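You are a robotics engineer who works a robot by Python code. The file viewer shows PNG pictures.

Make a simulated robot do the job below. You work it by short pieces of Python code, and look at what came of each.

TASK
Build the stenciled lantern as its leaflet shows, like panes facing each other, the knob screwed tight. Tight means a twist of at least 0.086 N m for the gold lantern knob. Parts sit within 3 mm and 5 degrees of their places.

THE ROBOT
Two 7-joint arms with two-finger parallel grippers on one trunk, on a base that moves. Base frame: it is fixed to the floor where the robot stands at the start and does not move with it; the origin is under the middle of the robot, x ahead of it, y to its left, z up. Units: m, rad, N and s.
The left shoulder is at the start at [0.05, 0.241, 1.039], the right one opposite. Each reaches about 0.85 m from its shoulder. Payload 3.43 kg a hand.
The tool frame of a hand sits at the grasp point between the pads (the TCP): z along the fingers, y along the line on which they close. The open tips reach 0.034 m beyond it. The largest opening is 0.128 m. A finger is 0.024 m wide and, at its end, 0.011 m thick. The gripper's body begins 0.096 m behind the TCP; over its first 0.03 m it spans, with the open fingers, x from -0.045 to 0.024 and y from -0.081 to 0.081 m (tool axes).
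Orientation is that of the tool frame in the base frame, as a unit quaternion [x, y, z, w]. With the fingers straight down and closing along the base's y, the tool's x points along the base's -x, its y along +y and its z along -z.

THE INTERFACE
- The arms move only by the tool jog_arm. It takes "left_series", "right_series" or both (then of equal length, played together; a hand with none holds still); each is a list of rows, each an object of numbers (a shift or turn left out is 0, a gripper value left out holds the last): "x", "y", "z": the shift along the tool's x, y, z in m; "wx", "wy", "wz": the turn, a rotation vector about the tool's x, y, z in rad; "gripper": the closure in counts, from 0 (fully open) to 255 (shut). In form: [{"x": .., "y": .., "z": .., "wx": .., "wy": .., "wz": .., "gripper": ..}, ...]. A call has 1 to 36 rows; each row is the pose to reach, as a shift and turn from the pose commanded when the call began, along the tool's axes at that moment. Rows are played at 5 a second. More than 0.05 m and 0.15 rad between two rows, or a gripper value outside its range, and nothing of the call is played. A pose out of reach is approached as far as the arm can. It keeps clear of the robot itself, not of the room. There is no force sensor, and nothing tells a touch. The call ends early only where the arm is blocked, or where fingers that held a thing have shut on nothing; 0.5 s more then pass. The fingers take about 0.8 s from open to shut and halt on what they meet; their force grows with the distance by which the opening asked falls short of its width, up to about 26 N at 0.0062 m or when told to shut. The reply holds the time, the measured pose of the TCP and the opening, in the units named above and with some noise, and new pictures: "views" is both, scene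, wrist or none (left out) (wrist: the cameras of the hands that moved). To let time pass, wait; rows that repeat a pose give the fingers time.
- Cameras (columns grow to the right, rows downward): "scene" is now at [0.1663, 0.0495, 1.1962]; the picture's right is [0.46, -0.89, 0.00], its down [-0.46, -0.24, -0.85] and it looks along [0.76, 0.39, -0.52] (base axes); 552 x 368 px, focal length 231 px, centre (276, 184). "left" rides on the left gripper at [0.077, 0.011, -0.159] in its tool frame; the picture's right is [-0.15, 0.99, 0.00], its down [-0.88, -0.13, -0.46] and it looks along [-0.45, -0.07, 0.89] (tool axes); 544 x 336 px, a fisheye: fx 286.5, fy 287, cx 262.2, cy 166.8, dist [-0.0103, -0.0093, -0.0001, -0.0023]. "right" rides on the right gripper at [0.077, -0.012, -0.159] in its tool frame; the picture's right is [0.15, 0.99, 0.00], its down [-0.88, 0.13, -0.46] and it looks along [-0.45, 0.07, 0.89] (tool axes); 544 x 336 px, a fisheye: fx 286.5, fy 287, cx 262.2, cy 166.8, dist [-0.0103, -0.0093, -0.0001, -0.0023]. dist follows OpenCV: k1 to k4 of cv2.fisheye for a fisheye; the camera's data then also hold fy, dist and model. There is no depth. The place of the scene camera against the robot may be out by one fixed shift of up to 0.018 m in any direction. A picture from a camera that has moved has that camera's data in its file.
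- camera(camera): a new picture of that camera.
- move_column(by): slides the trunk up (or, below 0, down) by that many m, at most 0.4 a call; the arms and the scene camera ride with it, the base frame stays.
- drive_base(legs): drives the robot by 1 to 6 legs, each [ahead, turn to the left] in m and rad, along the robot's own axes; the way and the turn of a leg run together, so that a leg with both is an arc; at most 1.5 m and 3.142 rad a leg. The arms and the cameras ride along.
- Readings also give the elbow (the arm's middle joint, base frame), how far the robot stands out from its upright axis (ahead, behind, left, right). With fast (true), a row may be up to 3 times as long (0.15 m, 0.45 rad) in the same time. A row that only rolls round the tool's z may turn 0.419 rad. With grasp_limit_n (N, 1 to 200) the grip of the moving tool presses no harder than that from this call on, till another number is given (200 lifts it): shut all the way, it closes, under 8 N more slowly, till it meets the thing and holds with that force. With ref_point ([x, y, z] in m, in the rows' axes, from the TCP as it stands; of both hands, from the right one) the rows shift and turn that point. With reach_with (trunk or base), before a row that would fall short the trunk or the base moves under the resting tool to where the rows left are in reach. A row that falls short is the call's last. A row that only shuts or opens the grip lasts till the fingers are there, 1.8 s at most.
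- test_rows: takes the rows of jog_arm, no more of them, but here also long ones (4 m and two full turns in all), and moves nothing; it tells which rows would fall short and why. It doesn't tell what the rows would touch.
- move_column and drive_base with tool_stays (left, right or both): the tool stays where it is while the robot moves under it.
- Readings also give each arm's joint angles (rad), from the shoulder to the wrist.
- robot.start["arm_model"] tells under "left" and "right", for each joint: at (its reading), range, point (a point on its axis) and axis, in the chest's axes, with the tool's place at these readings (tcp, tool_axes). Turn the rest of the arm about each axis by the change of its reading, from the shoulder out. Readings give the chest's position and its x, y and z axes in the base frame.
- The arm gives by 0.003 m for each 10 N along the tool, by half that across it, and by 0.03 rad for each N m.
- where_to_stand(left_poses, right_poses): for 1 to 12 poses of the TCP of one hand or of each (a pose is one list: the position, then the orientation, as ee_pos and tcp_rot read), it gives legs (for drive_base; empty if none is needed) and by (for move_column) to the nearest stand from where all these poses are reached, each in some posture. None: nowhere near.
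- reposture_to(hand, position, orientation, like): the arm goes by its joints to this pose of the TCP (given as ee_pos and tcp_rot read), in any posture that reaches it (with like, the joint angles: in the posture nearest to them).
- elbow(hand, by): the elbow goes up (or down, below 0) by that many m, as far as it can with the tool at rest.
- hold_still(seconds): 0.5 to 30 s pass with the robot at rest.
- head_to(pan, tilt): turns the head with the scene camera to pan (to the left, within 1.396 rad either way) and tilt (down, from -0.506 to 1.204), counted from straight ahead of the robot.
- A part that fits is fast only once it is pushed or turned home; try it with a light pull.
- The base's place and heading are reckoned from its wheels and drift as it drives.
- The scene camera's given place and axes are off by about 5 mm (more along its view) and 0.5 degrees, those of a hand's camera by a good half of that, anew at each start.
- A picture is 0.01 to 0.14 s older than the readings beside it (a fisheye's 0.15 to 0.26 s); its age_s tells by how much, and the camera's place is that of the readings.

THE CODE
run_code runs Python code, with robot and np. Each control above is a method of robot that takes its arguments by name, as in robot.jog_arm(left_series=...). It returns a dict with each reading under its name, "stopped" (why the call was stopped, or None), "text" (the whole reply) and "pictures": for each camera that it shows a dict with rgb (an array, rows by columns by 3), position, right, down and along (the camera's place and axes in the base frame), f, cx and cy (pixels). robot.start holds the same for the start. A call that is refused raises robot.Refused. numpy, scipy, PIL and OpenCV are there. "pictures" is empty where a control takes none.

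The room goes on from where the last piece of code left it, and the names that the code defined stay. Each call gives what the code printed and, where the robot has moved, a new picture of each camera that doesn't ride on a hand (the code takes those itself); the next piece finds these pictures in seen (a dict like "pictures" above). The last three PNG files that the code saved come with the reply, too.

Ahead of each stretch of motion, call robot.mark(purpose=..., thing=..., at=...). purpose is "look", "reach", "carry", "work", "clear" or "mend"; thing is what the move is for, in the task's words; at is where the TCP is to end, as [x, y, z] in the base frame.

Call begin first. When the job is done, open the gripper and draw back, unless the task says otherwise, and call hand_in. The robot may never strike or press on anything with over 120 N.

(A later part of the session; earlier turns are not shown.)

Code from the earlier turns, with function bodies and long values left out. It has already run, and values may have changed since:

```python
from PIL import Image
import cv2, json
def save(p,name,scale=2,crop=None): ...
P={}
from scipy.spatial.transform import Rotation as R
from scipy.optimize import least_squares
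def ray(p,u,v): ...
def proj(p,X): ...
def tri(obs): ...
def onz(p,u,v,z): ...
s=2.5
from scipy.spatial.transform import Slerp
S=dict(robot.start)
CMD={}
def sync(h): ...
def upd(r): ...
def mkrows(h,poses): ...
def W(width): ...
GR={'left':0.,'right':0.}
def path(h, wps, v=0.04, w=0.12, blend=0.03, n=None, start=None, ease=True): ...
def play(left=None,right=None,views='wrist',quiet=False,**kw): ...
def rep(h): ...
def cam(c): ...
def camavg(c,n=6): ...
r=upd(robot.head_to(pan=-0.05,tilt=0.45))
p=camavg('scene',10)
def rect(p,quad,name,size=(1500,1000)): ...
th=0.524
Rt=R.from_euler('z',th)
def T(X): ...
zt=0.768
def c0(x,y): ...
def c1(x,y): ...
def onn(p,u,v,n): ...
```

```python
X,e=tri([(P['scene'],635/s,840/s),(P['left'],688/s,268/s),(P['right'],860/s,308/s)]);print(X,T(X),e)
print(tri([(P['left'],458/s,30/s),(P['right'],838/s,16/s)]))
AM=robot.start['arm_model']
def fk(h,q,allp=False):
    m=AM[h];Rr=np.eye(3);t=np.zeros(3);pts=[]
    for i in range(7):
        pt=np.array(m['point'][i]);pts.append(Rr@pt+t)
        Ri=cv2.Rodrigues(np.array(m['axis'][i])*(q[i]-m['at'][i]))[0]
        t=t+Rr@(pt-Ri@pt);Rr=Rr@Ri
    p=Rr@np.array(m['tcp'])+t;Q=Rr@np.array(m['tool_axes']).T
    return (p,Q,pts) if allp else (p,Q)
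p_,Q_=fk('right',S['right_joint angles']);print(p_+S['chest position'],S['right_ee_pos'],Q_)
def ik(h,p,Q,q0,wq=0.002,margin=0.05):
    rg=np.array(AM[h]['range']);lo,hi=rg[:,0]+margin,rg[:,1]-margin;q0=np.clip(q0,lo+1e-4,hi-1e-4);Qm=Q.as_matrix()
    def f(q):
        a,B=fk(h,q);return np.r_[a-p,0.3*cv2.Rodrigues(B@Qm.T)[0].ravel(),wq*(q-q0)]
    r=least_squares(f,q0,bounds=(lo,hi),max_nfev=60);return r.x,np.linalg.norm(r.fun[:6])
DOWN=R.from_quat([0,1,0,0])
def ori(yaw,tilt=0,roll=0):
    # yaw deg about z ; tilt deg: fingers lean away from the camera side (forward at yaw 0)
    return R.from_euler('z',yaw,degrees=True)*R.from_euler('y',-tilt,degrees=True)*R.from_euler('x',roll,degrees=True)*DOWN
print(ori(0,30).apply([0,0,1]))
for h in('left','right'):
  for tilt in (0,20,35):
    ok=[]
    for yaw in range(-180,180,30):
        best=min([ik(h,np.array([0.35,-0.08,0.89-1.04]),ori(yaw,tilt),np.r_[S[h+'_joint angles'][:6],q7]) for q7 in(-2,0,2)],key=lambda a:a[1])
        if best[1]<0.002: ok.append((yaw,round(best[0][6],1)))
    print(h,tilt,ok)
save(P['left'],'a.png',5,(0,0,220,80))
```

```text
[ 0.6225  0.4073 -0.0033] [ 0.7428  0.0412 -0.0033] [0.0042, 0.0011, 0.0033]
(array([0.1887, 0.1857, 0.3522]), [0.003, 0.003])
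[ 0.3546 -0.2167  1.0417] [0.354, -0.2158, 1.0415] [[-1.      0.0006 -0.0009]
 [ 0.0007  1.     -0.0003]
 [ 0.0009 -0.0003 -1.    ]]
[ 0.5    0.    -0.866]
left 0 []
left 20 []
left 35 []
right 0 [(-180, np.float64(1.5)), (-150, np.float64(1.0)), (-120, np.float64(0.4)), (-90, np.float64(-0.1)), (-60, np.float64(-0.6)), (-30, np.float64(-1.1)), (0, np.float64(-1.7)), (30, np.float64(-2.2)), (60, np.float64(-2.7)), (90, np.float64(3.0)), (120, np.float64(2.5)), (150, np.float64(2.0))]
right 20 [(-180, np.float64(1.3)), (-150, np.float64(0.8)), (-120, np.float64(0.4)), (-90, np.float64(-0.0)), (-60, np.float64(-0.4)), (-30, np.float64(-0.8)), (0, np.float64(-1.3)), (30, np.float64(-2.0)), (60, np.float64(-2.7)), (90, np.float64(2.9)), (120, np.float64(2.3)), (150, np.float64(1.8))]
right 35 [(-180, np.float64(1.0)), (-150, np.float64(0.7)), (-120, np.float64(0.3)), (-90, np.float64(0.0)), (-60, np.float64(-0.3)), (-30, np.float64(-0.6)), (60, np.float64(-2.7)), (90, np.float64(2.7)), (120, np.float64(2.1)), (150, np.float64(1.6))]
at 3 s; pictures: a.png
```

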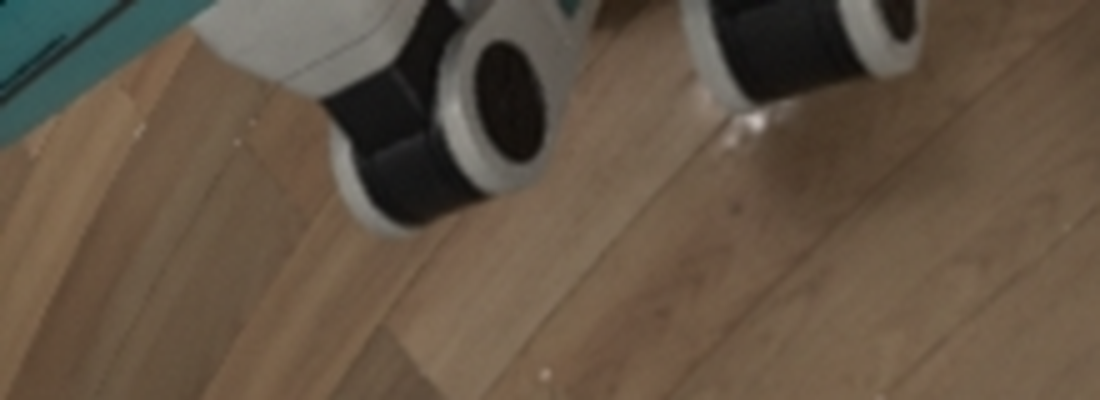

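```python
def ik(h,p,Q,q0,it=60,margin=0.03,center=0.0):
    m=AM[h];rg=np.array(m['range']);lo,hi=rg[:,0]+margin,rg[:,1]-margin;q=np.clip(np.array(q0,float),lo,hi);Qm=Q.as_matrix();mid=(lo+hi)/2;hw=(hi-lo)/2
    for k in range(it):
        Rr=np.eye(3);t=np.zeros(3);pts=[];ax=[]
        for i in range(7):
            pt=np.array(m['point'][i]);pts.append(Rr@pt+t);ax.append(Rr@np.array(m['axis'][i]))
            Ri=cv2.Rodrigues(np.array(m['axis'][i])*(q[i]-m['at'][i]))[0];t=t+Rr@(pt-Ri@pt);Rr=Rr@Ri
        a=Rr@np.array(m['tcp'])+t;B=Rr@np.array(m['tool_axes']).T
        e=np.r_[p-a,0.3*R.from_matrix(Qm@B.T).as_rotvec()]
        ax=np.array(ax);J=np.c_[np.cross(ax,a-np.array(pts)),0.3*ax].T
        if np.linalg.norm(e)<1e-4 and (center==0 or k>10): break
        u=(q-mid)/hw;Wi=np.diag(1/(1+30*u**10))
        Jp=Wi@J.T@np.linalg.inv(J@Wi@J.T+1e-4*np.eye(6));dq=Jp@e+(np.eye(7)-Jp@J)@(-center*u**7)
        dq*=min(1,0.3/max(abs(dq).max(),1e-9));q=np.clip(q+dq,lo,hi)
    return q,np.linalg.norm(e)
def trial(n0,t0,phi,zc,seq,h='left'):
    Rr=R.from_euler('z',-phi,degrees=True);q=np.array(S[h+'_joint angles']);pp,QQ=fk(h,q);QQ=R.from_matrix(QQ)
    for nm,X,Q in seq:
        p1=Rr.inv().apply(np.array(X)-[n0,t0,zc]);Q1=Rr.inv()*Q;sl=Slerp([0,1],R.concatenate([QQ,Q1]))
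        for u in np.linspace(0,1,6)[1:]: q,e=ik(h,pp+(p1-pp)*u,sl(u),q,center=0.1,it=30)
        pp,QQ=p1,Q1
        print(f'{nm:10s}',p1.round(2),round(e,4),q.round(2),'elbow',fk(h,q,True)[2][3].round(2))
seq=[('post',(0.895,0.03,0.92),ori(-90)),('postNL',(0.72,-0.065,0.93),ori(-90)),('postNL0',(0.72,-0.065,0.93),ori(0)),('postNR',(0.72,-0.163,1.07),ori(-90)),('candle',(1.005,0.107,0.82),ori(0)),('candle2',(0.77,-0.114,0.83),ori(0)),('pane',(1.15,0.16,0.90),ori(0)),('pane',(1.15,0.05,0.93),ori(0)),('paneup',(1.05,0.05,1.06),ori(0)),('paneL',(0.77,-0.065,1.06),ori(0)),('paneN',(0.72,-0.114,1.06),ori(-90)),('paneNdn',(0.72,-0.114,0.92),ori(-90)),('roof',(1.02,-0.025,0.83),ori(0)),('cap',(1.155,-0.086,0.803),ori(-20,12)),('cap2',(0.77,-0.114,1.0),ori(-20,12)),('knob',(0.729,-0.216,0.803),ori(-90))]
for zc in(1.04,1.12):
    print(zc);trial(0.41,-0.05,32,zc,seq)
print('leaflet top',T(tri([(P['scene'],845/s,269/s),(P['s1'],487/s,340/s)])[0]),[onn(P['s1'],487/s,340/s,n) for n in(0.78,0.8,0.82)])
```

```text
1.04
post       [ 0.37  0.32 -0.12] 0.0 [-0.38  2.11  0.54  2.06  2.06 -1.43 -0.32] elbow [0.13 0.5  0.15]
postNL     [ 0.27  0.15 -0.11] 0.0002 [-0.74  2.37  1.25  2.36  2.19 -1.39  0.42] elbow [0.21 0.44 0.17]
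postNL0    [ 0.27  0.15 -0.11] 0.0002 [-0.74  2.37  1.25  2.36  2.19 -1.39  1.99] elbow [0.21 0.44 0.17]
postNR     [0.32 0.07 0.03] 0.0612 [-0.77  2.54  1.53  1.79  2.35 -1.71  0.37] elbow [0.24 0.4  0.19]
candle     [ 0.42  0.45 -0.22] 0.0 [-0.59  2.01  0.35  1.73  1.9  -1.25  0.87] elbow [0.14 0.52 0.1 ]
candle2    [ 0.34  0.14 -0.21] 0.0012 [-0.99  2.51  1.05  2.22  1.86 -1.18  1.96] elbow [0.27 0.41 0.13]
pane       [ 0.52  0.57 -0.14] 0.0007 [-0.94  2.31  0.46  0.8   2.29 -1.47  0.25] elbow [0.23 0.46 0.11]
pane       [ 0.57  0.48 -0.11] 0.0021 [-1.05  2.48  0.71  0.71  2.22 -1.57  0.43] elbow [0.28 0.42 0.11]
paneup     [0.49 0.42 0.02] 0.0004 [-0.62  2.39  0.72  1.11  2.18 -1.78  0.68] elbow [0.2  0.44 0.18]
paneL      [0.31 0.18 0.02] 0.0003 [-0.56  2.38  1.28  1.96  2.39 -1.71  1.71] elbow [0.18 0.44 0.2 ]
paneN      [0.3  0.11 0.02] 0.0042 [-0.72  2.54  1.51  1.94  2.38 -1.7   0.37] elbow [0.23 0.4  0.2 ]
paneNdn    [ 0.3   0.11 -0.12] 0.0012 [-0.9   2.52  1.34  2.24  2.1  -1.39  0.49] elbow [0.26 0.41 0.16]
roof       [ 0.5   0.34 -0.21] 0.0003 [-0.9   2.37  0.62  1.54  2.09 -1.18  1.  ] elbow [0.24 0.45 0.13]
cap        [ 0.65  0.36 -0.24] 0.064 [-1.12  2.54  0.67  0.98  2.17 -1.02  0.42] elbow [0.29 0.41 0.1 ]
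cap2       [ 0.34  0.14 -0.04] 0.0006 [-0.75  2.46  1.41  2.14  2.09 -1.56  1.61] elbow [0.23 0.42 0.18]
knob       [ 0.36  0.03 -0.24] 0.1257 [-1.12  2.54  1.16  2.02  1.82 -1.15  0.56] elbow [0.29 0.4  0.11]
1.12
post       [ 0.37  0.32 -0.2 ] 0.0 [-0.53  2.09  0.46  2.13  1.89 -1.23 -0.26] elbow [0.15 0.51 0.13]
postNL     [ 0.27  0.15 -0.19] 0.0009 [-0.87  2.42  1.07  2.45  1.92 -1.19  0.52] elbow [0.24 0.43 0.15]
postNL0    [ 0.27  0.15 -0.19] 0.0009 [-0.86  2.42  1.07  2.45  1.92 -1.19  2.09] elbow [0.24 0.43 0.15]
postNR     [ 0.32  0.07 -0.05] 0.0467 [-0.89  2.54  1.49  1.98  2.21 -1.56  0.45] elbow [0.26 0.4  0.17]
candle     [ 0.42  0.45 -0.3 ] 0.0001 [-0.76  2.14  0.21  1.71  1.96 -0.93  0.85] elbow [0.18 0.5  0.11]
candle2    [ 0.34  0.14 -0.29] 0.0186 [-1.12  2.54  0.89  2.21  1.64 -1.    2.06] elbow [0.29 0.4  0.1 ]
pane       [ 0.52  0.57 -0.22] 0.0013 [-1.03  2.31  0.34  0.88  2.4  -1.26  0.24] elbow [0.24 0.47 0.09]
pane       [ 0.57  0.48 -0.19] 0.0023 [-1.1   2.47  0.53  0.83  2.35 -1.35  0.43] elbow [0.28 0.43 0.1 ]
paneup     [ 0.49  0.42 -0.06] 0.0001 [-0.67  2.28  0.68  1.31  2.12 -1.6   0.76] elbow [0.19 0.47 0.16]
paneL      [ 0.31  0.18 -0.06] 0.0001 [-0.66  2.32  1.21  2.16  2.25 -1.54  1.78] elbow [0.19 0.45 0.17]
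paneN      [ 0.3   0.11 -0.06] 0.0011 [-0.83  2.51  1.44  2.13  2.24 -1.53  0.44] elbow [0.25 0.41 0.18]
paneNdn    [ 0.3   0.11 -0.2 ] 0.0091 [-1.02  2.54  1.17  2.32  1.87 -1.22  0.58] elbow [0.28 0.4  0.13]
roof       [ 0.5   0.34 -0.29] 0.0008 [-1.03  2.44  0.5   1.53  2.1  -0.96  0.99] elbow [0.27 0.43 0.11]
cap        [ 0.65  0.36 -0.32] 0.1328 [-1.12  2.54  0.55  1.01  2.25 -0.83  0.41] elbow [0.29 0.41 0.1 ]
cap2       [ 0.34  0.14 -0.12] 0.0007 [-0.86  2.47  1.28  2.29  1.9  -1.39  1.72] elbow [0.25 0.42 0.16]
knob       [ 0.36  0.03 -0.32] 0.1735 [-1.12  2.54  1.    2.04  1.65 -0.97  0.64] elbow [0.29 0.4  0.1 ]
leaflet top [ 0.9133 -0.2748  1.0216] [array([ 0.78  , -0.2434,  1.0539]), array([ 0.8   , -0.2481,  1.049 ]), array([ 0.82  , -0.2528,  1.0441])]
at 3 s; pictures: none, as the robot has not moved
```

```python
def trial(n0,t0,phi,zc,seq,h='left',q=None):
    Rr=R.from_euler('z',-phi,degrees=True);q=np.array(q if q is not None else S[h+'_joint angles']);pp,QQ=fk(h,q);QQ=R.from_matrix(QQ)
    for nm,X,Q in seq:
        p1=Rr.inv().apply(np.array(X)-[n0,t0,zc]);Q1=Rr.inv()*Q;sl=Slerp([0,1],R.concatenate([QQ,Q1]))
        for u in np.linspace(0,1,6)[1:]: q,e=ik(h,pp+(p1-pp)*u,sl(u),q,center=0.1,it=30)
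        pp,QQ=p1,Q1
        print(f'{nm:10s}',p1.round(2),round(e,4),q.round(2),'elbow',fk(h,q,True)[2][3].round(2))
qn=np.array(S['right_joint angles']);print(fk('left',qn))
qa,e=ik('left',np.array([0.35,0.22,0.]),DOWN,qn);print(qa,e)
qb,e=ik('left',np.array([0.35,0.22,0.]),DOWN,np.r_[qa[:4],qa[4]+np.pi,-qa[5],1.1]);print(qb,e)
for zc in(1.12,1.18):
  for q in(qa,qb):
    print(zc);trial(0.41,-0.05,32,zc,seq,q=q)
```

```text
(array([0.3541, 0.2165, 0.0018]), array([[-1.    , -0.0006, -0.001 ],
       [-0.0006,  1.    ,  0.0002],
       [ 0.001 ,  0.0002, -1.    ]]))
[ 2.2608  0.8841 -1.5993  1.9219 -0.9678  1.8782 -2.0139] 4.9107642225066485e-05
[ 2.2617  0.8841 -1.6005  1.9221  2.1741 -1.8775  1.1274] 1.491992283309154e-05
1.12
post       [ 0.37  0.32 -0.2 ] 0.0947 [ 1.38  1.27 -1.23  2.14 -1.54  1.74 -2.97] elbow [ 0.16  0.53 -0.01]
postNL     [ 0.27  0.15 -0.19] 0.0009 [ 1.81  0.81 -1.61  2.45 -1.36  1.53 -2.52] elbow [0.27 0.45 0.05]
postNL0    [ 0.27  0.15 -0.19] 0.0009 [ 1.97  0.8  -1.77  2.45 -1.32  1.42 -0.97] elbow [0.26 0.45 0.09]
postNR     [ 0.32  0.07 -0.05] 0.0002 [ 2.08  0.47 -1.48  1.96 -1.02  1.69 -2.61] elbow [0.3  0.36 0.14]
candle     [ 0.42  0.45 -0.3 ] 0.0 [ 1.58  1.34 -1.79  1.71 -1.6   1.37 -2.21] elbow [ 0.14  0.54 -0.  ]
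candle2    [ 0.34  0.14 -0.29] 0.0 [ 1.54  0.72 -1.74  2.2  -1.7   1.43 -1.09] elbow [ 0.3   0.43 -0.01]
pane       [ 0.52  0.57 -0.22] 0.0006 [ 1.67  1.04 -1.69  0.87 -1.51  1.57 -2.76] elbow [0.22 0.5  0.01]
pane       [ 0.57  0.48 -0.19] 0.0003 [ 1.75  0.81 -1.78  0.81 -1.43  1.6  -2.6 ] elbow [0.27 0.45 0.04]
paneup     [ 0.49  0.42 -0.06] 0.0002 [ 2.28  0.96 -2.09  1.31 -1.22  1.75 -2.31] elbow [0.2  0.49 0.12]
paneL      [ 0.31  0.18 -0.06] 0.0 [ 2.41  0.83 -1.85  2.16 -0.92  1.58 -1.33] elbow [0.2  0.46 0.16]
paneN      [ 0.3   0.11 -0.06] 0.0002 [ 2.09  0.63 -1.46  2.13 -0.99  1.68 -2.59] elbow [0.28 0.41 0.13]
paneNdn    [ 0.3   0.11 -0.2 ] 0.0001 [ 1.79  0.64 -1.65  2.31 -1.4   1.49 -2.49] elbow [0.3  0.41 0.06]
roof       [ 0.5   0.34 -0.29] 0.0 [ 1.57  0.96 -1.74  1.53 -1.56  1.4  -2.02] elbow [ 0.24  0.48 -0.  ]
cap        [ 0.65  0.36 -0.32] 0.0004 [ 1.47  0.62 -1.7   0.87 -1.61  1.19 -2.66] elbow [ 0.31  0.41 -0.03]
cap2       [ 0.34  0.14 -0.12] 0.0001 [ 2.15  0.7  -1.72  2.29 -1.3   1.5  -1.38] elbow [0.26 0.42 0.13]
knob       [ 0.36  0.03 -0.32] 0.0001 [ 1.59  0.31 -1.86  1.92 -1.65  1.3  -2.54] elbow [0.35 0.32 0.  ]
1.12
post       [ 0.37  0.32 -0.2 ] 0.0 [ 1.96  1.28 -1.89  2.13  1.7  -1.57 -0.18] elbow [0.15 0.53 0.04]
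postNL     [ 0.27  0.15 -0.19] 0.0009 [ 1.96  0.8  -1.75  2.45  1.82 -1.43  0.6 ] elbow [0.26 0.45 0.08]
postNL0    [ 0.27  0.15 -0.19] 0.0009 [ 1.98  0.79 -1.78  2.45  1.83 -1.41  2.17] elbow [0.26 0.45 0.09]
postNR     [ 0.32  0.07 -0.05] 0.0 [ 2.23  0.48 -1.64  1.96  2.2  -1.57  0.46] elbow [0.28 0.37 0.17]
candle     [ 0.42  0.45 -0.3 ] 0.0 [ 1.59  1.34 -1.8   1.71  1.55 -1.37  0.94] elbow [ 0.14  0.54 -0.  ]
candle2    [ 0.34  0.14 -0.29] 0.0 [ 1.53  0.72 -1.73  2.2   1.44 -1.44  2.05] elbow [ 0.3   0.43 -0.01]
pane       [ 0.52  0.57 -0.22] 0.0 [ 1.7   1.03 -1.76  0.86  1.67 -1.56  0.38] elbow [0.22 0.5  0.02]
pane       [ 0.57  0.48 -0.19] 0.0 [ 1.77  0.81 -1.83  0.81  1.75 -1.58  0.54] elbow [0.27 0.45 0.04]
paneup     [ 0.49  0.42 -0.06] 0.0001 [ 2.28  0.96 -2.09  1.31  1.92 -1.75  0.83] elbow [0.2  0.49 0.12]
paneL      [ 0.31  0.18 -0.06] 0.0 [ 2.38  0.84 -1.82  2.16  2.21 -1.59  1.82] elbow [0.21 0.46 0.16]
paneN      [ 0.3   0.11 -0.06] 0.0 [ 2.26  0.63 -1.65  2.13  2.22 -1.56  0.47] elbow [0.25 0.41 0.17]
paneNdn    [ 0.3   0.11 -0.2 ] 0.0001 [ 1.91  0.63 -1.76  2.31  1.78 -1.39  0.63] elbow [0.3  0.41 0.08]
roof       [ 0.5   0.34 -0.29] 0.0 [ 1.57  0.96 -1.75  1.53  1.58 -1.4   1.12] elbow [ 0.24  0.48 -0.  ]
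cap        [ 0.65  0.36 -0.32] 0.0 [ 1.42  0.62 -1.59  0.86  1.45 -1.23  0.48] elbow [ 0.31  0.41 -0.04]
cap2       [ 0.34  0.14 -0.12] 0.0001 [ 2.14  0.7  -1.71  2.29  1.84 -1.51  1.76] elbow [0.26 0.42 0.13]
knob       [ 0.36  0.03 -0.32] 0.0 [ 1.54  0.32 -1.81  1.92  1.46 -1.35  0.6 ] elbow [ 0.35  0.32 -0.01]
1.18
post       [ 0.37  0.32 -0.26] 0.0935 [ 1.86  1.26 -1.98  2.15 -1.59  1.41 -2.97] elbow [0.16 0.53 0.02]
postNL     [ 0.27  0.15 -0.25] 0.0011 [ 1.73  0.79 -1.79  2.47 -1.58  1.42 -2.49] elbow [0.28 0.45 0.03]
postNL0    [ 0.27  0.15 -0.25] 0.0011 [ 1.72  0.79 -1.78  2.47 -1.58  1.43 -0.92] elbow [0.28 0.45 0.03]
postNR     [ 0.32  0.07 -0.11] 0.0001 [ 1.95  0.49 -1.52  2.07 -1.17  1.61 -2.55] elbow [0.31 0.37 0.11]
candle     [ 0.42  0.45 -0.36] 0.0 [ 1.39  1.29 -1.74  1.65 -1.65  1.23 -2.21] elbow [ 0.15  0.53 -0.02]
candle2    [ 0.34  0.14 -0.35] 0.0 [ 1.33  0.71 -1.72  2.14 -1.89  1.42 -1.12] elbow [ 0.29  0.43 -0.06]
pane       [ 0.52  0.57 -0.28] 0.0007 [ 1.48  1.03 -1.58  0.86 -1.55  1.47 -2.76] elbow [ 0.23  0.5  -0.02]
pane       [ 0.57  0.48 -0.25] 0.0002 [ 1.59  0.83 -1.67  0.82 -1.5   1.51 -2.59] elbow [0.27 0.46 0.  ]
paneup     [ 0.49  0.42 -0.12] 0.0001 [ 2.1   1.05 -1.98  1.41 -1.33  1.67 -2.26] elbow [0.2  0.5  0.08]
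paneL      [ 0.31  0.18 -0.12] 0.0001 [ 2.22  0.87 -1.83  2.27 -1.09  1.51 -1.25] elbow [0.22 0.47 0.13]
paneN      [ 0.3   0.11 -0.12] 0.0001 [ 1.95  0.64 -1.51  2.24 -1.15  1.61 -2.54] elbow [0.29 0.41 0.1 ]
paneNdn    [ 0.3   0.11 -0.26] 0.0001 [ 1.7   0.62 -1.79  2.32 -1.59  1.4  -2.46] elbow [0.31 0.41 0.03]
roof       [ 0.5   0.34 -0.35] 0.0 [ 1.41  0.94 -1.7   1.47 -1.64  1.31 -2.03] elbow [ 0.25  0.48 -0.03]
cap        [ 0.65  0.36 -0.38] 0.0006 [ 1.36  0.56 -1.71  0.75 -1.6   1.08 -2.7 ] elbow [ 0.32  0.39 -0.06]
cap2       [ 0.34  0.14 -0.18] 0.0002 [ 1.98  0.69 -1.77  2.35 -1.5   1.45 -1.3 ] elbow [0.28 0.42 0.1 ]
knob       [ 0.36  0.03 -0.38] 0.0001 [ 1.49  0.28 -1.95  1.85 -1.76  1.21 -2.54] elbow [ 0.35  0.31 -0.03]
1.18
post       [ 0.37  0.32 -0.26] 0.0 [ 1.73  1.29 -1.83  2.13  1.55 -1.45 -0.17] elbow [0.16 0.53 0.01]
postNL     [ 0.27  0.15 -0.25] 0.0011 [ 1.71  0.8  -1.77  2.47  1.55 -1.43  0.65] elbow [0.28 0.45 0.03]
postNL0    [ 0.27  0.15 -0.25] 0.0011 [ 1.71  0.79 -1.78  2.47  1.56 -1.43  2.22] elbow [0.28 0.45 0.03]
postNR     [ 0.32  0.07 -0.11] 0.0 [ 2.09  0.48 -1.66  2.07  2.05 -1.5   0.53] elbow [0.3  0.37 0.14]
candle     [ 0.42  0.45 -0.36] 0.0 [ 1.4   1.29 -1.75  1.65  1.49 -1.23  0.94] elbow [ 0.15  0.53 -0.02]
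candle2    [ 0.34  0.14 -0.35] 0.0 [ 1.31  0.71 -1.69  2.14  1.24 -1.43  2.02] elbow [ 0.29  0.43 -0.07]
pane       [ 0.52  0.57 -0.28] 0.0 [ 1.5   1.03 -1.61  0.85  1.61 -1.47  0.38] elbow [ 0.23  0.5  -0.01]
pane       [ 0.57  0.48 -0.25] 0.0 [ 1.6   0.82 -1.69  0.82  1.65 -1.51  0.55] elbow [0.28 0.46 0.  ]
paneup     [ 0.49  0.42 -0.12] 0.0001 [ 2.1   1.05 -1.98  1.41  1.82 -1.67  0.88] elbow [0.2  0.5  0.08]
paneL      [ 0.31  0.18 -0.12] 0.0001 [ 2.21  0.87 -1.82  2.27  2.04 -1.51  1.89] elbow [0.23 0.47 0.12]
paneN      [ 0.3   0.11 -0.12] 0.0 [ 2.12  0.64 -1.68  2.24  2.05 -1.48  0.54] elbow [0.27 0.41 0.13]
paneNdn    [ 0.3   0.11 -0.26] 0.0001 [ 1.69  0.62 -1.79  2.32  1.55 -1.4   0.68] elbow [0.31 0.41 0.03]
roof       [ 0.5   0.34 -0.35] 0.0 [ 1.39  0.94 -1.67  1.47  1.49 -1.32  1.11] elbow [ 0.25  0.48 -0.04]
cap        [ 0.65  0.36 -0.38] 0.0 [ 1.3   0.56 -1.53  0.74  1.4  -1.14  0.43] elbow [ 0.31  0.39 -0.07]
cap2       [ 0.34  0.14 -0.18] 0.0002 [ 1.97  0.69 -1.77  2.35  1.64 -1.46  1.84] elbow [0.28 0.42 0.1 ]
knob       [ 0.36  0.03 -0.38] 0.0 [ 1.37  0.32 -1.81  1.84  1.29 -1.33  0.57] elbow [ 0.34  0.32 -0.07]
at 3 s; pictures: none, as the robot has not moved
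```

```python
robot.mark(purpose='reach',thing='lantern parts on the table',at=[0.731,0.563,1.09])
r=upd(robot.move_column(by=0.06));print(r['stopped'])
P['s2']=camavg('scene',8)
r=upd(robot.drive_base(legs=[[0,0.449],[0.401,0],[0,-0.449]]));print(r['text'])
sync('left');sync('right')
P['l3']=camavg('left');P['r3']=camavg('right');P['s3']=camavg('scene')
save(P['l3'],'a.png',2.5);save(P['r3'],'b.png',2.5);save(P['s3'],'c.png',2.5)
```

```text
None
t: 9.9
left_ee_pos: [0.7224, 0.5435, 1.0911]
left_tcp_rot: [0.006, 1.0, 0.0, 0.0]
left_grip_width: 0.1278
left_joint angles: [-0.152, 2.159, 0.478, 1.751, 2.201, -1.71, 0.417]
left_elbow: [0.4475, 0.6488, 1.2736]
right_ee_pos: [0.6974, -0.0618, 1.1019]
right_tcp_rot: [0.005, 1.0, 0.0, 0.0]
right_grip_width: 0.1282
right_joint angles: [2.257, 0.866, -1.595, 1.902, -0.97, 1.88, -2.014]
right_elbow: [0.5574, -0.3092, 1.2356]
trunk travel left (down, up): [-0.27, 0.131]
robot x, y, heading: [0.3459, 0.1555, -0.013]
stands out: [0.417, 0.28, 0.566, 0.526]
chest position: [0.3457, 0.1578, 1.0979]
chest axes: [[0.9999, -0.0108, 0.0], [0.0108, 0.9999, 0.0002], [0.0, -0.0002, 1.0]]
head pan, tilt: [-0.049, 0.452]
at 10 s; pictures: scene, a.png, b.png, c.png
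```

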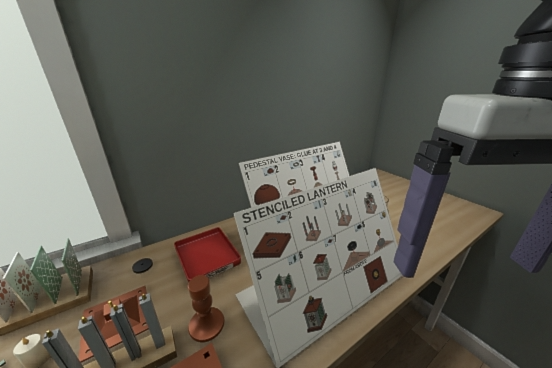

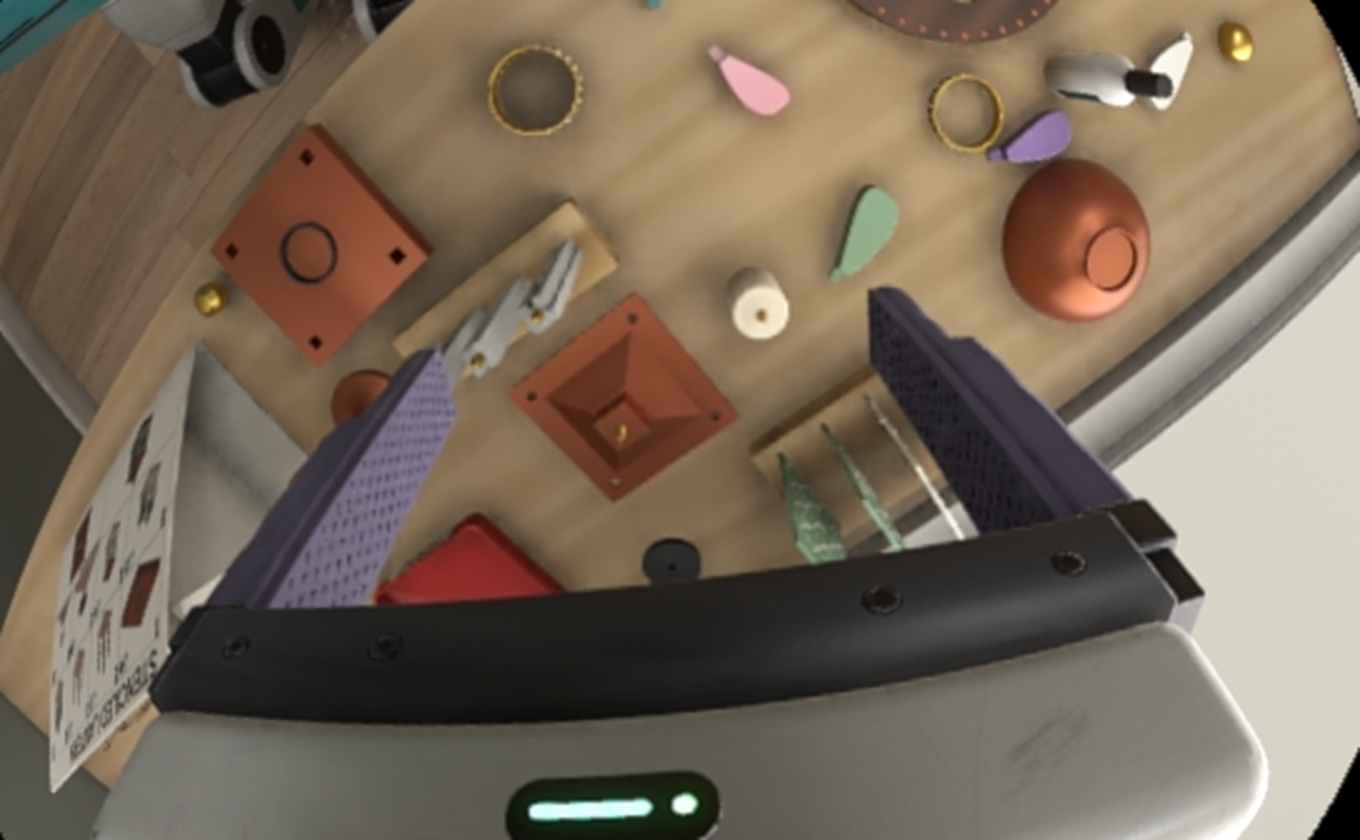

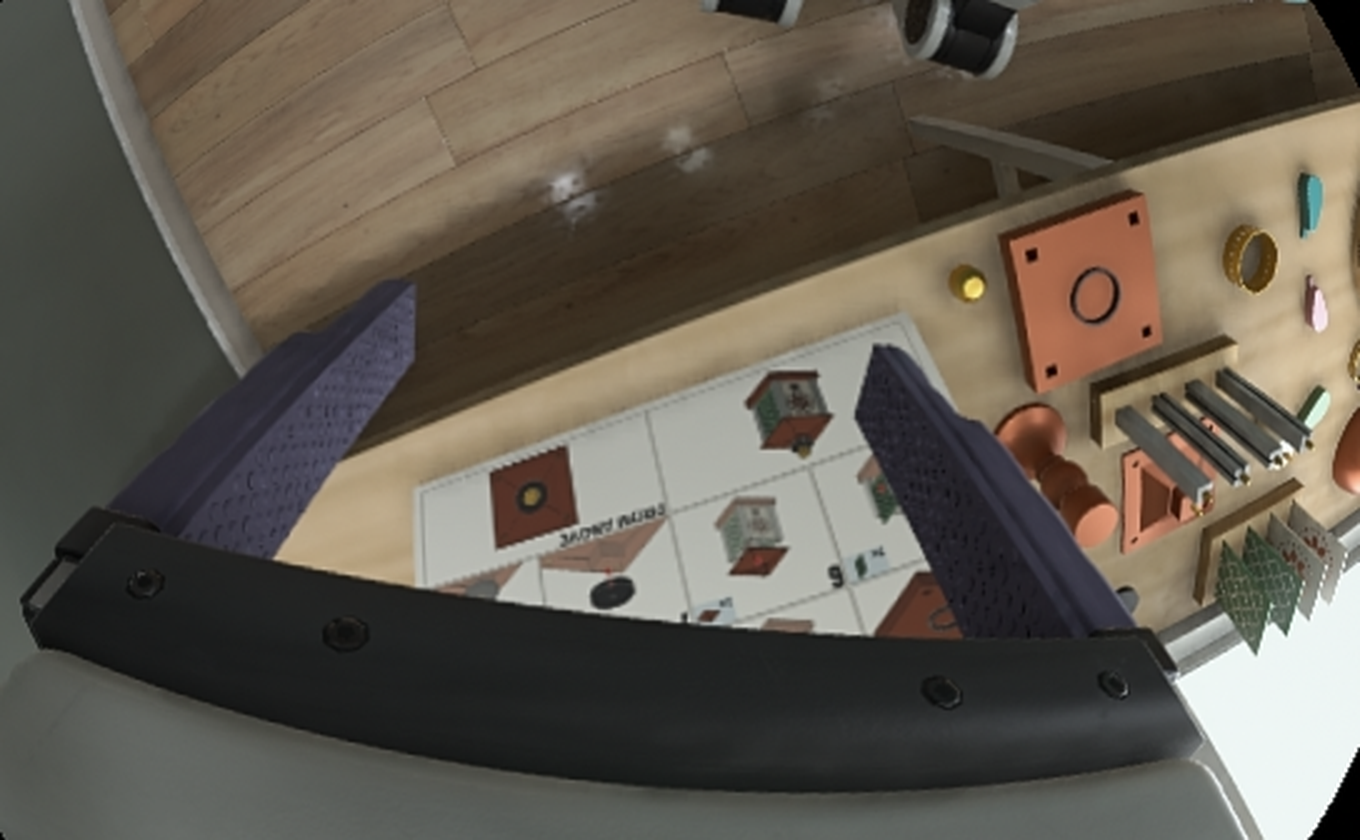

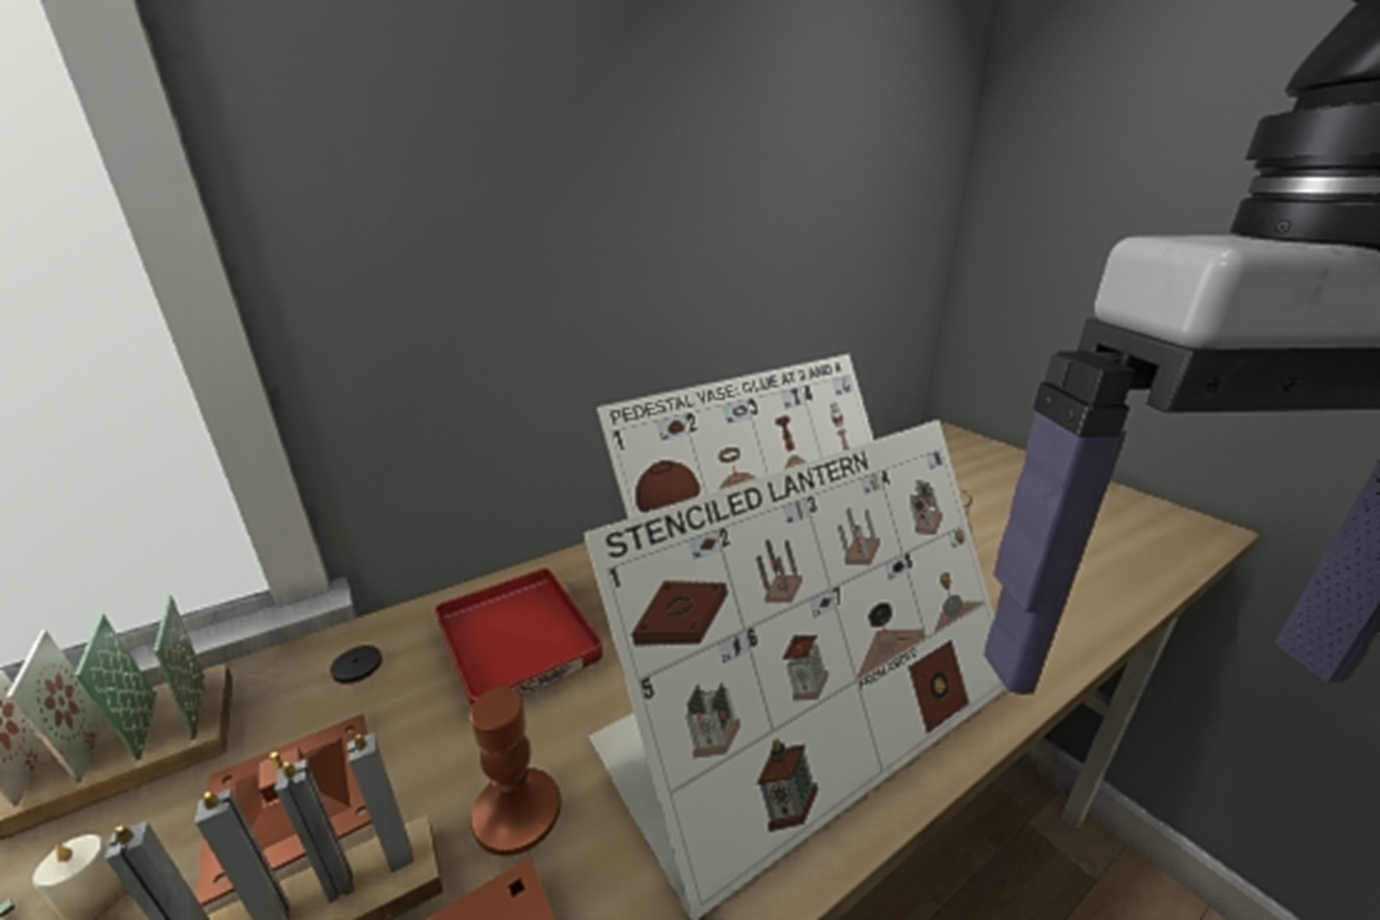

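```python
rect(P['s3'],np.array([(585,530),(940,419),(1011,688),(697,922)])/2.5,'a.png')
robot.mark(purpose='look',thing='lantern base and posts',at=S['left_ee_pos'])
r=upd(robot.head_to(pan=0.5,tilt=0.95))
P['s4']=camavg('scene',10)
save(P['s4'],'b.png',5,(140,60,440,300))
def view(p,X,name=None,half=0.08,size=900,up=None,ret=False):
    # virtual pinhole view aimed at world point X, upright
    o=np.array(p['position']);z=np.array(X)-o;d=np.linalg.norm(z);z/=d
    upv=np.array([0,0,1.]) if up is None else np.array(up,float)
    x=np.cross(z,upv);x/=np.linalg.norm(x);y=np.cross(z,x);f=size/2*d/half
    u,v=np.meshgrid(np.arange(size)+.5,np.arange(size)+.5)
    D=((u-size/2)/f)[...,None]*x+((v-size/2)/f)[...,None]*y+z
    uv=proj(p,o+D.reshape(-1,3)).reshape(size,size,2).astype(np.float32)-0.5
    im=cv2.remap(p['rgb'],uv[...,0],uv[...,1],cv2.INTER_CUBIC)
    q=dict(rgb=im,position=o,right=x,down=y,along=z,f=f,cx=size/2,cy=size/2)
    if name: Image.fromarray(im).save(name)
    return q
im=Image.fromarray(P['r3']['rgb']).crop((160,120,390,260)).rotate(180).resize((1610,980),Image.LANCZOS);im.save('c.png')
```

```text
at 11 s; pictures: scene, a.png, b.png, c.png
```

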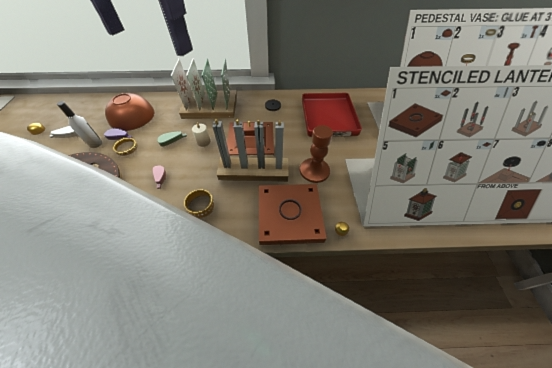

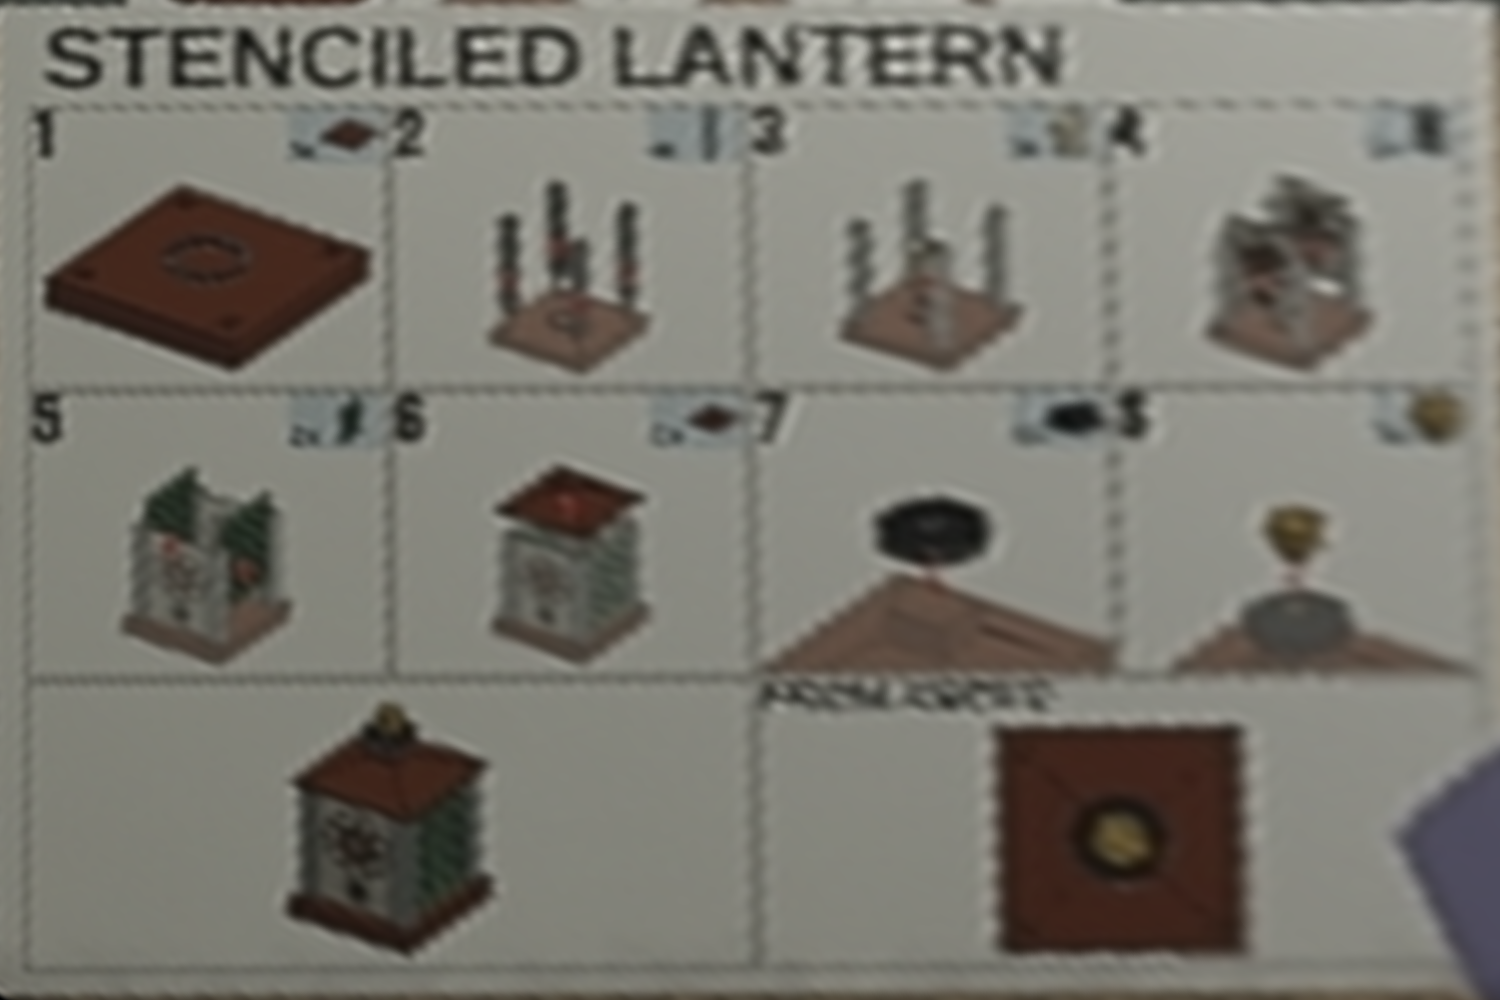

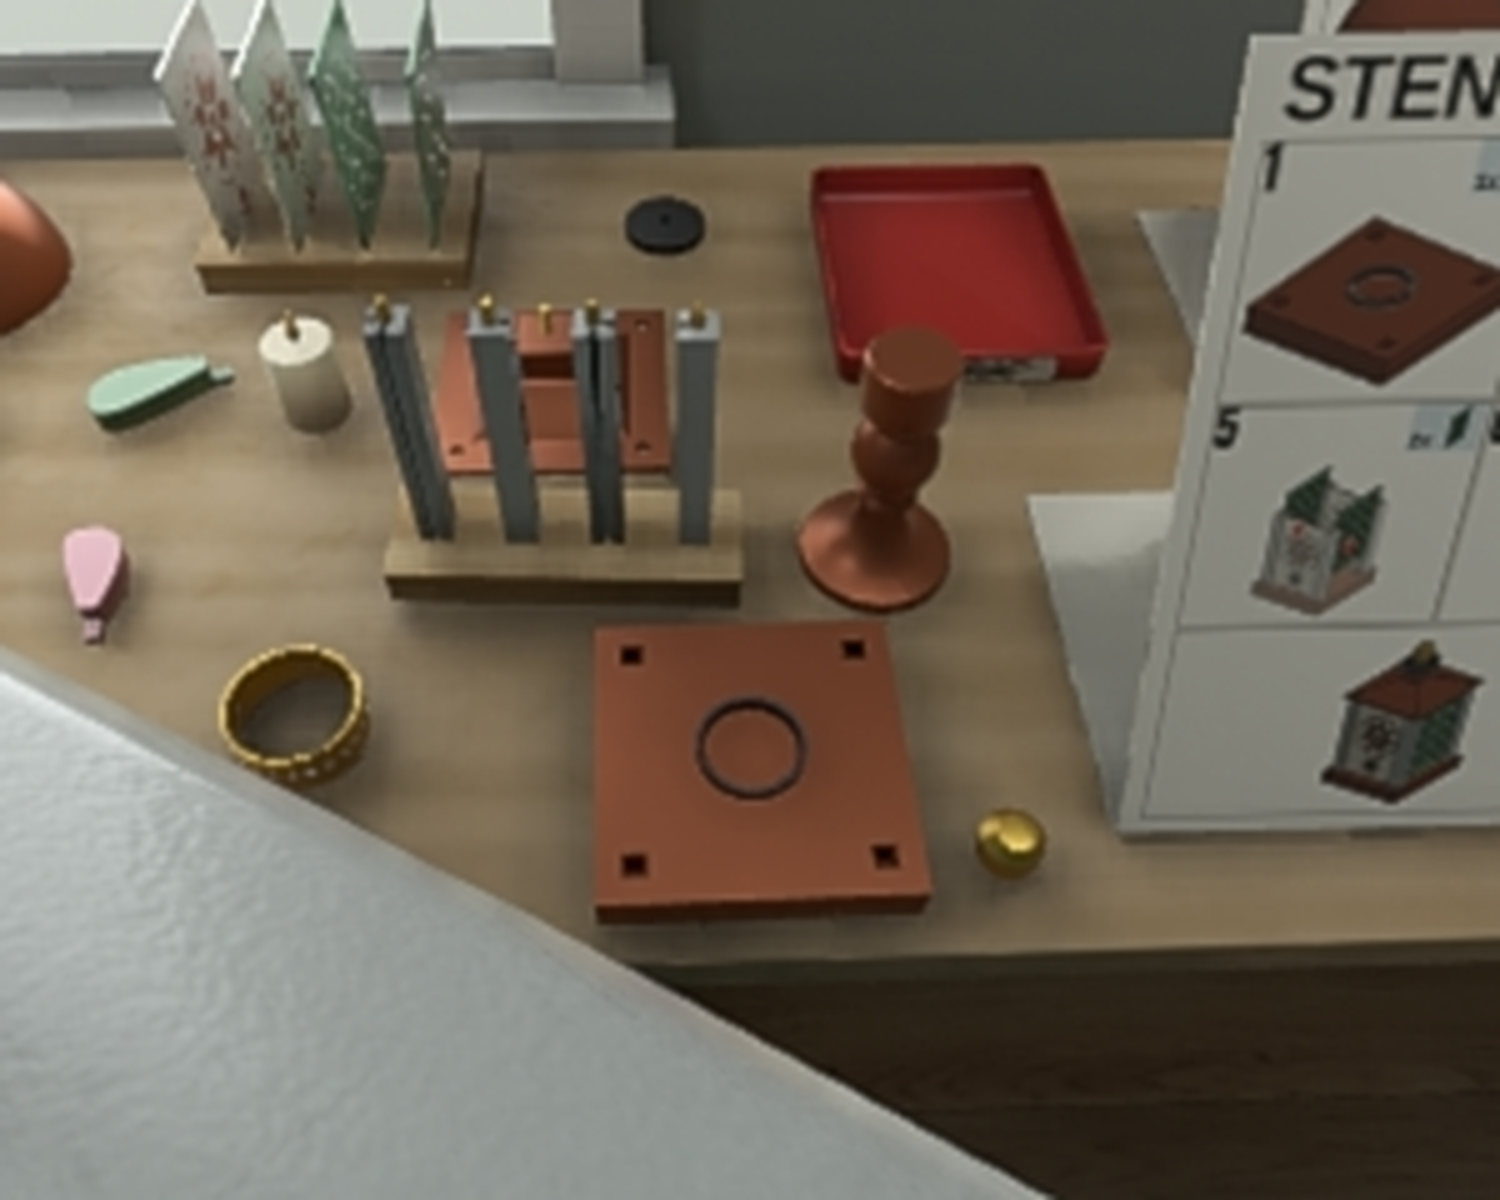

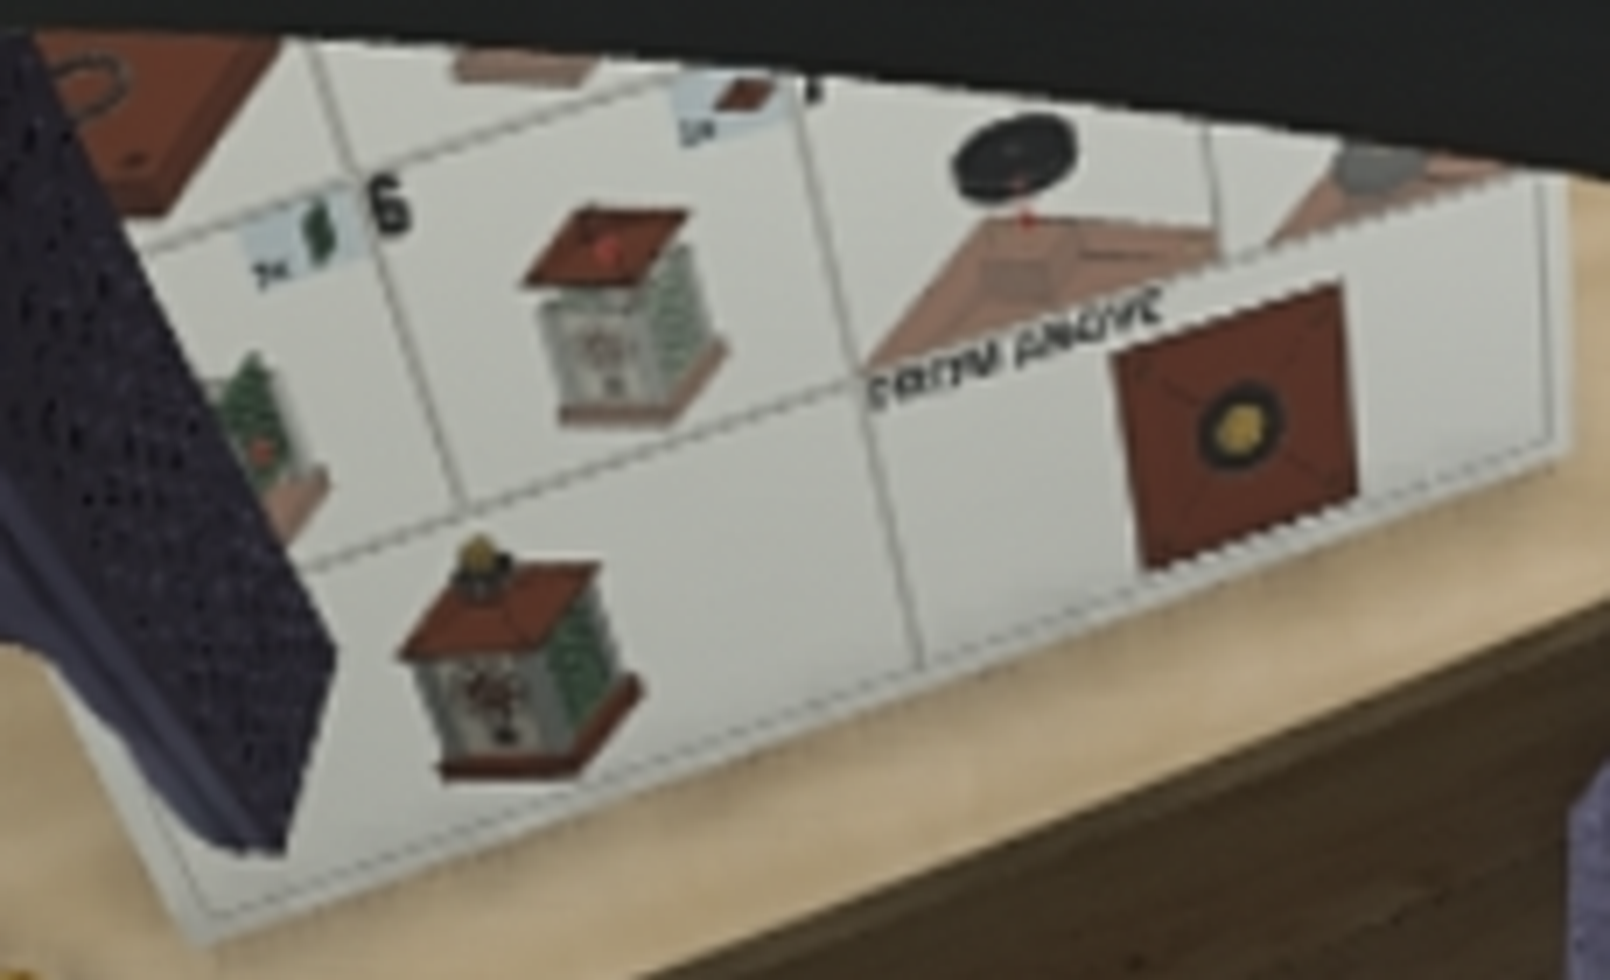

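```python
Xp,e=tri([(P['s4'],140+485/5,60+305/5),(P['l3'],478/s,362/s),(P['r3'],1279/s,461/s)]);print(Xp,T(Xp),e)
def Wd(X): return Rt.apply(X)
Xc=Xp+Wd([0,-0.02,-0.05])
view(P['s3'],Xc,'a.png',0.09,1100);view(P['l3'],Xc+Wd([0,0.04,0.02]),'b.png',0.06,1100,up=Wd([1,0,0]));view(P['r3'],Xc,'c.png',0.09,1100);
```

```text
[0.7695 0.4392 0.9208] [ 0.886  -0.0048  0.9208] [0.0074, 0.0043, 0.004]
at 11 s; pictures: a.png, b.png, c.png
```

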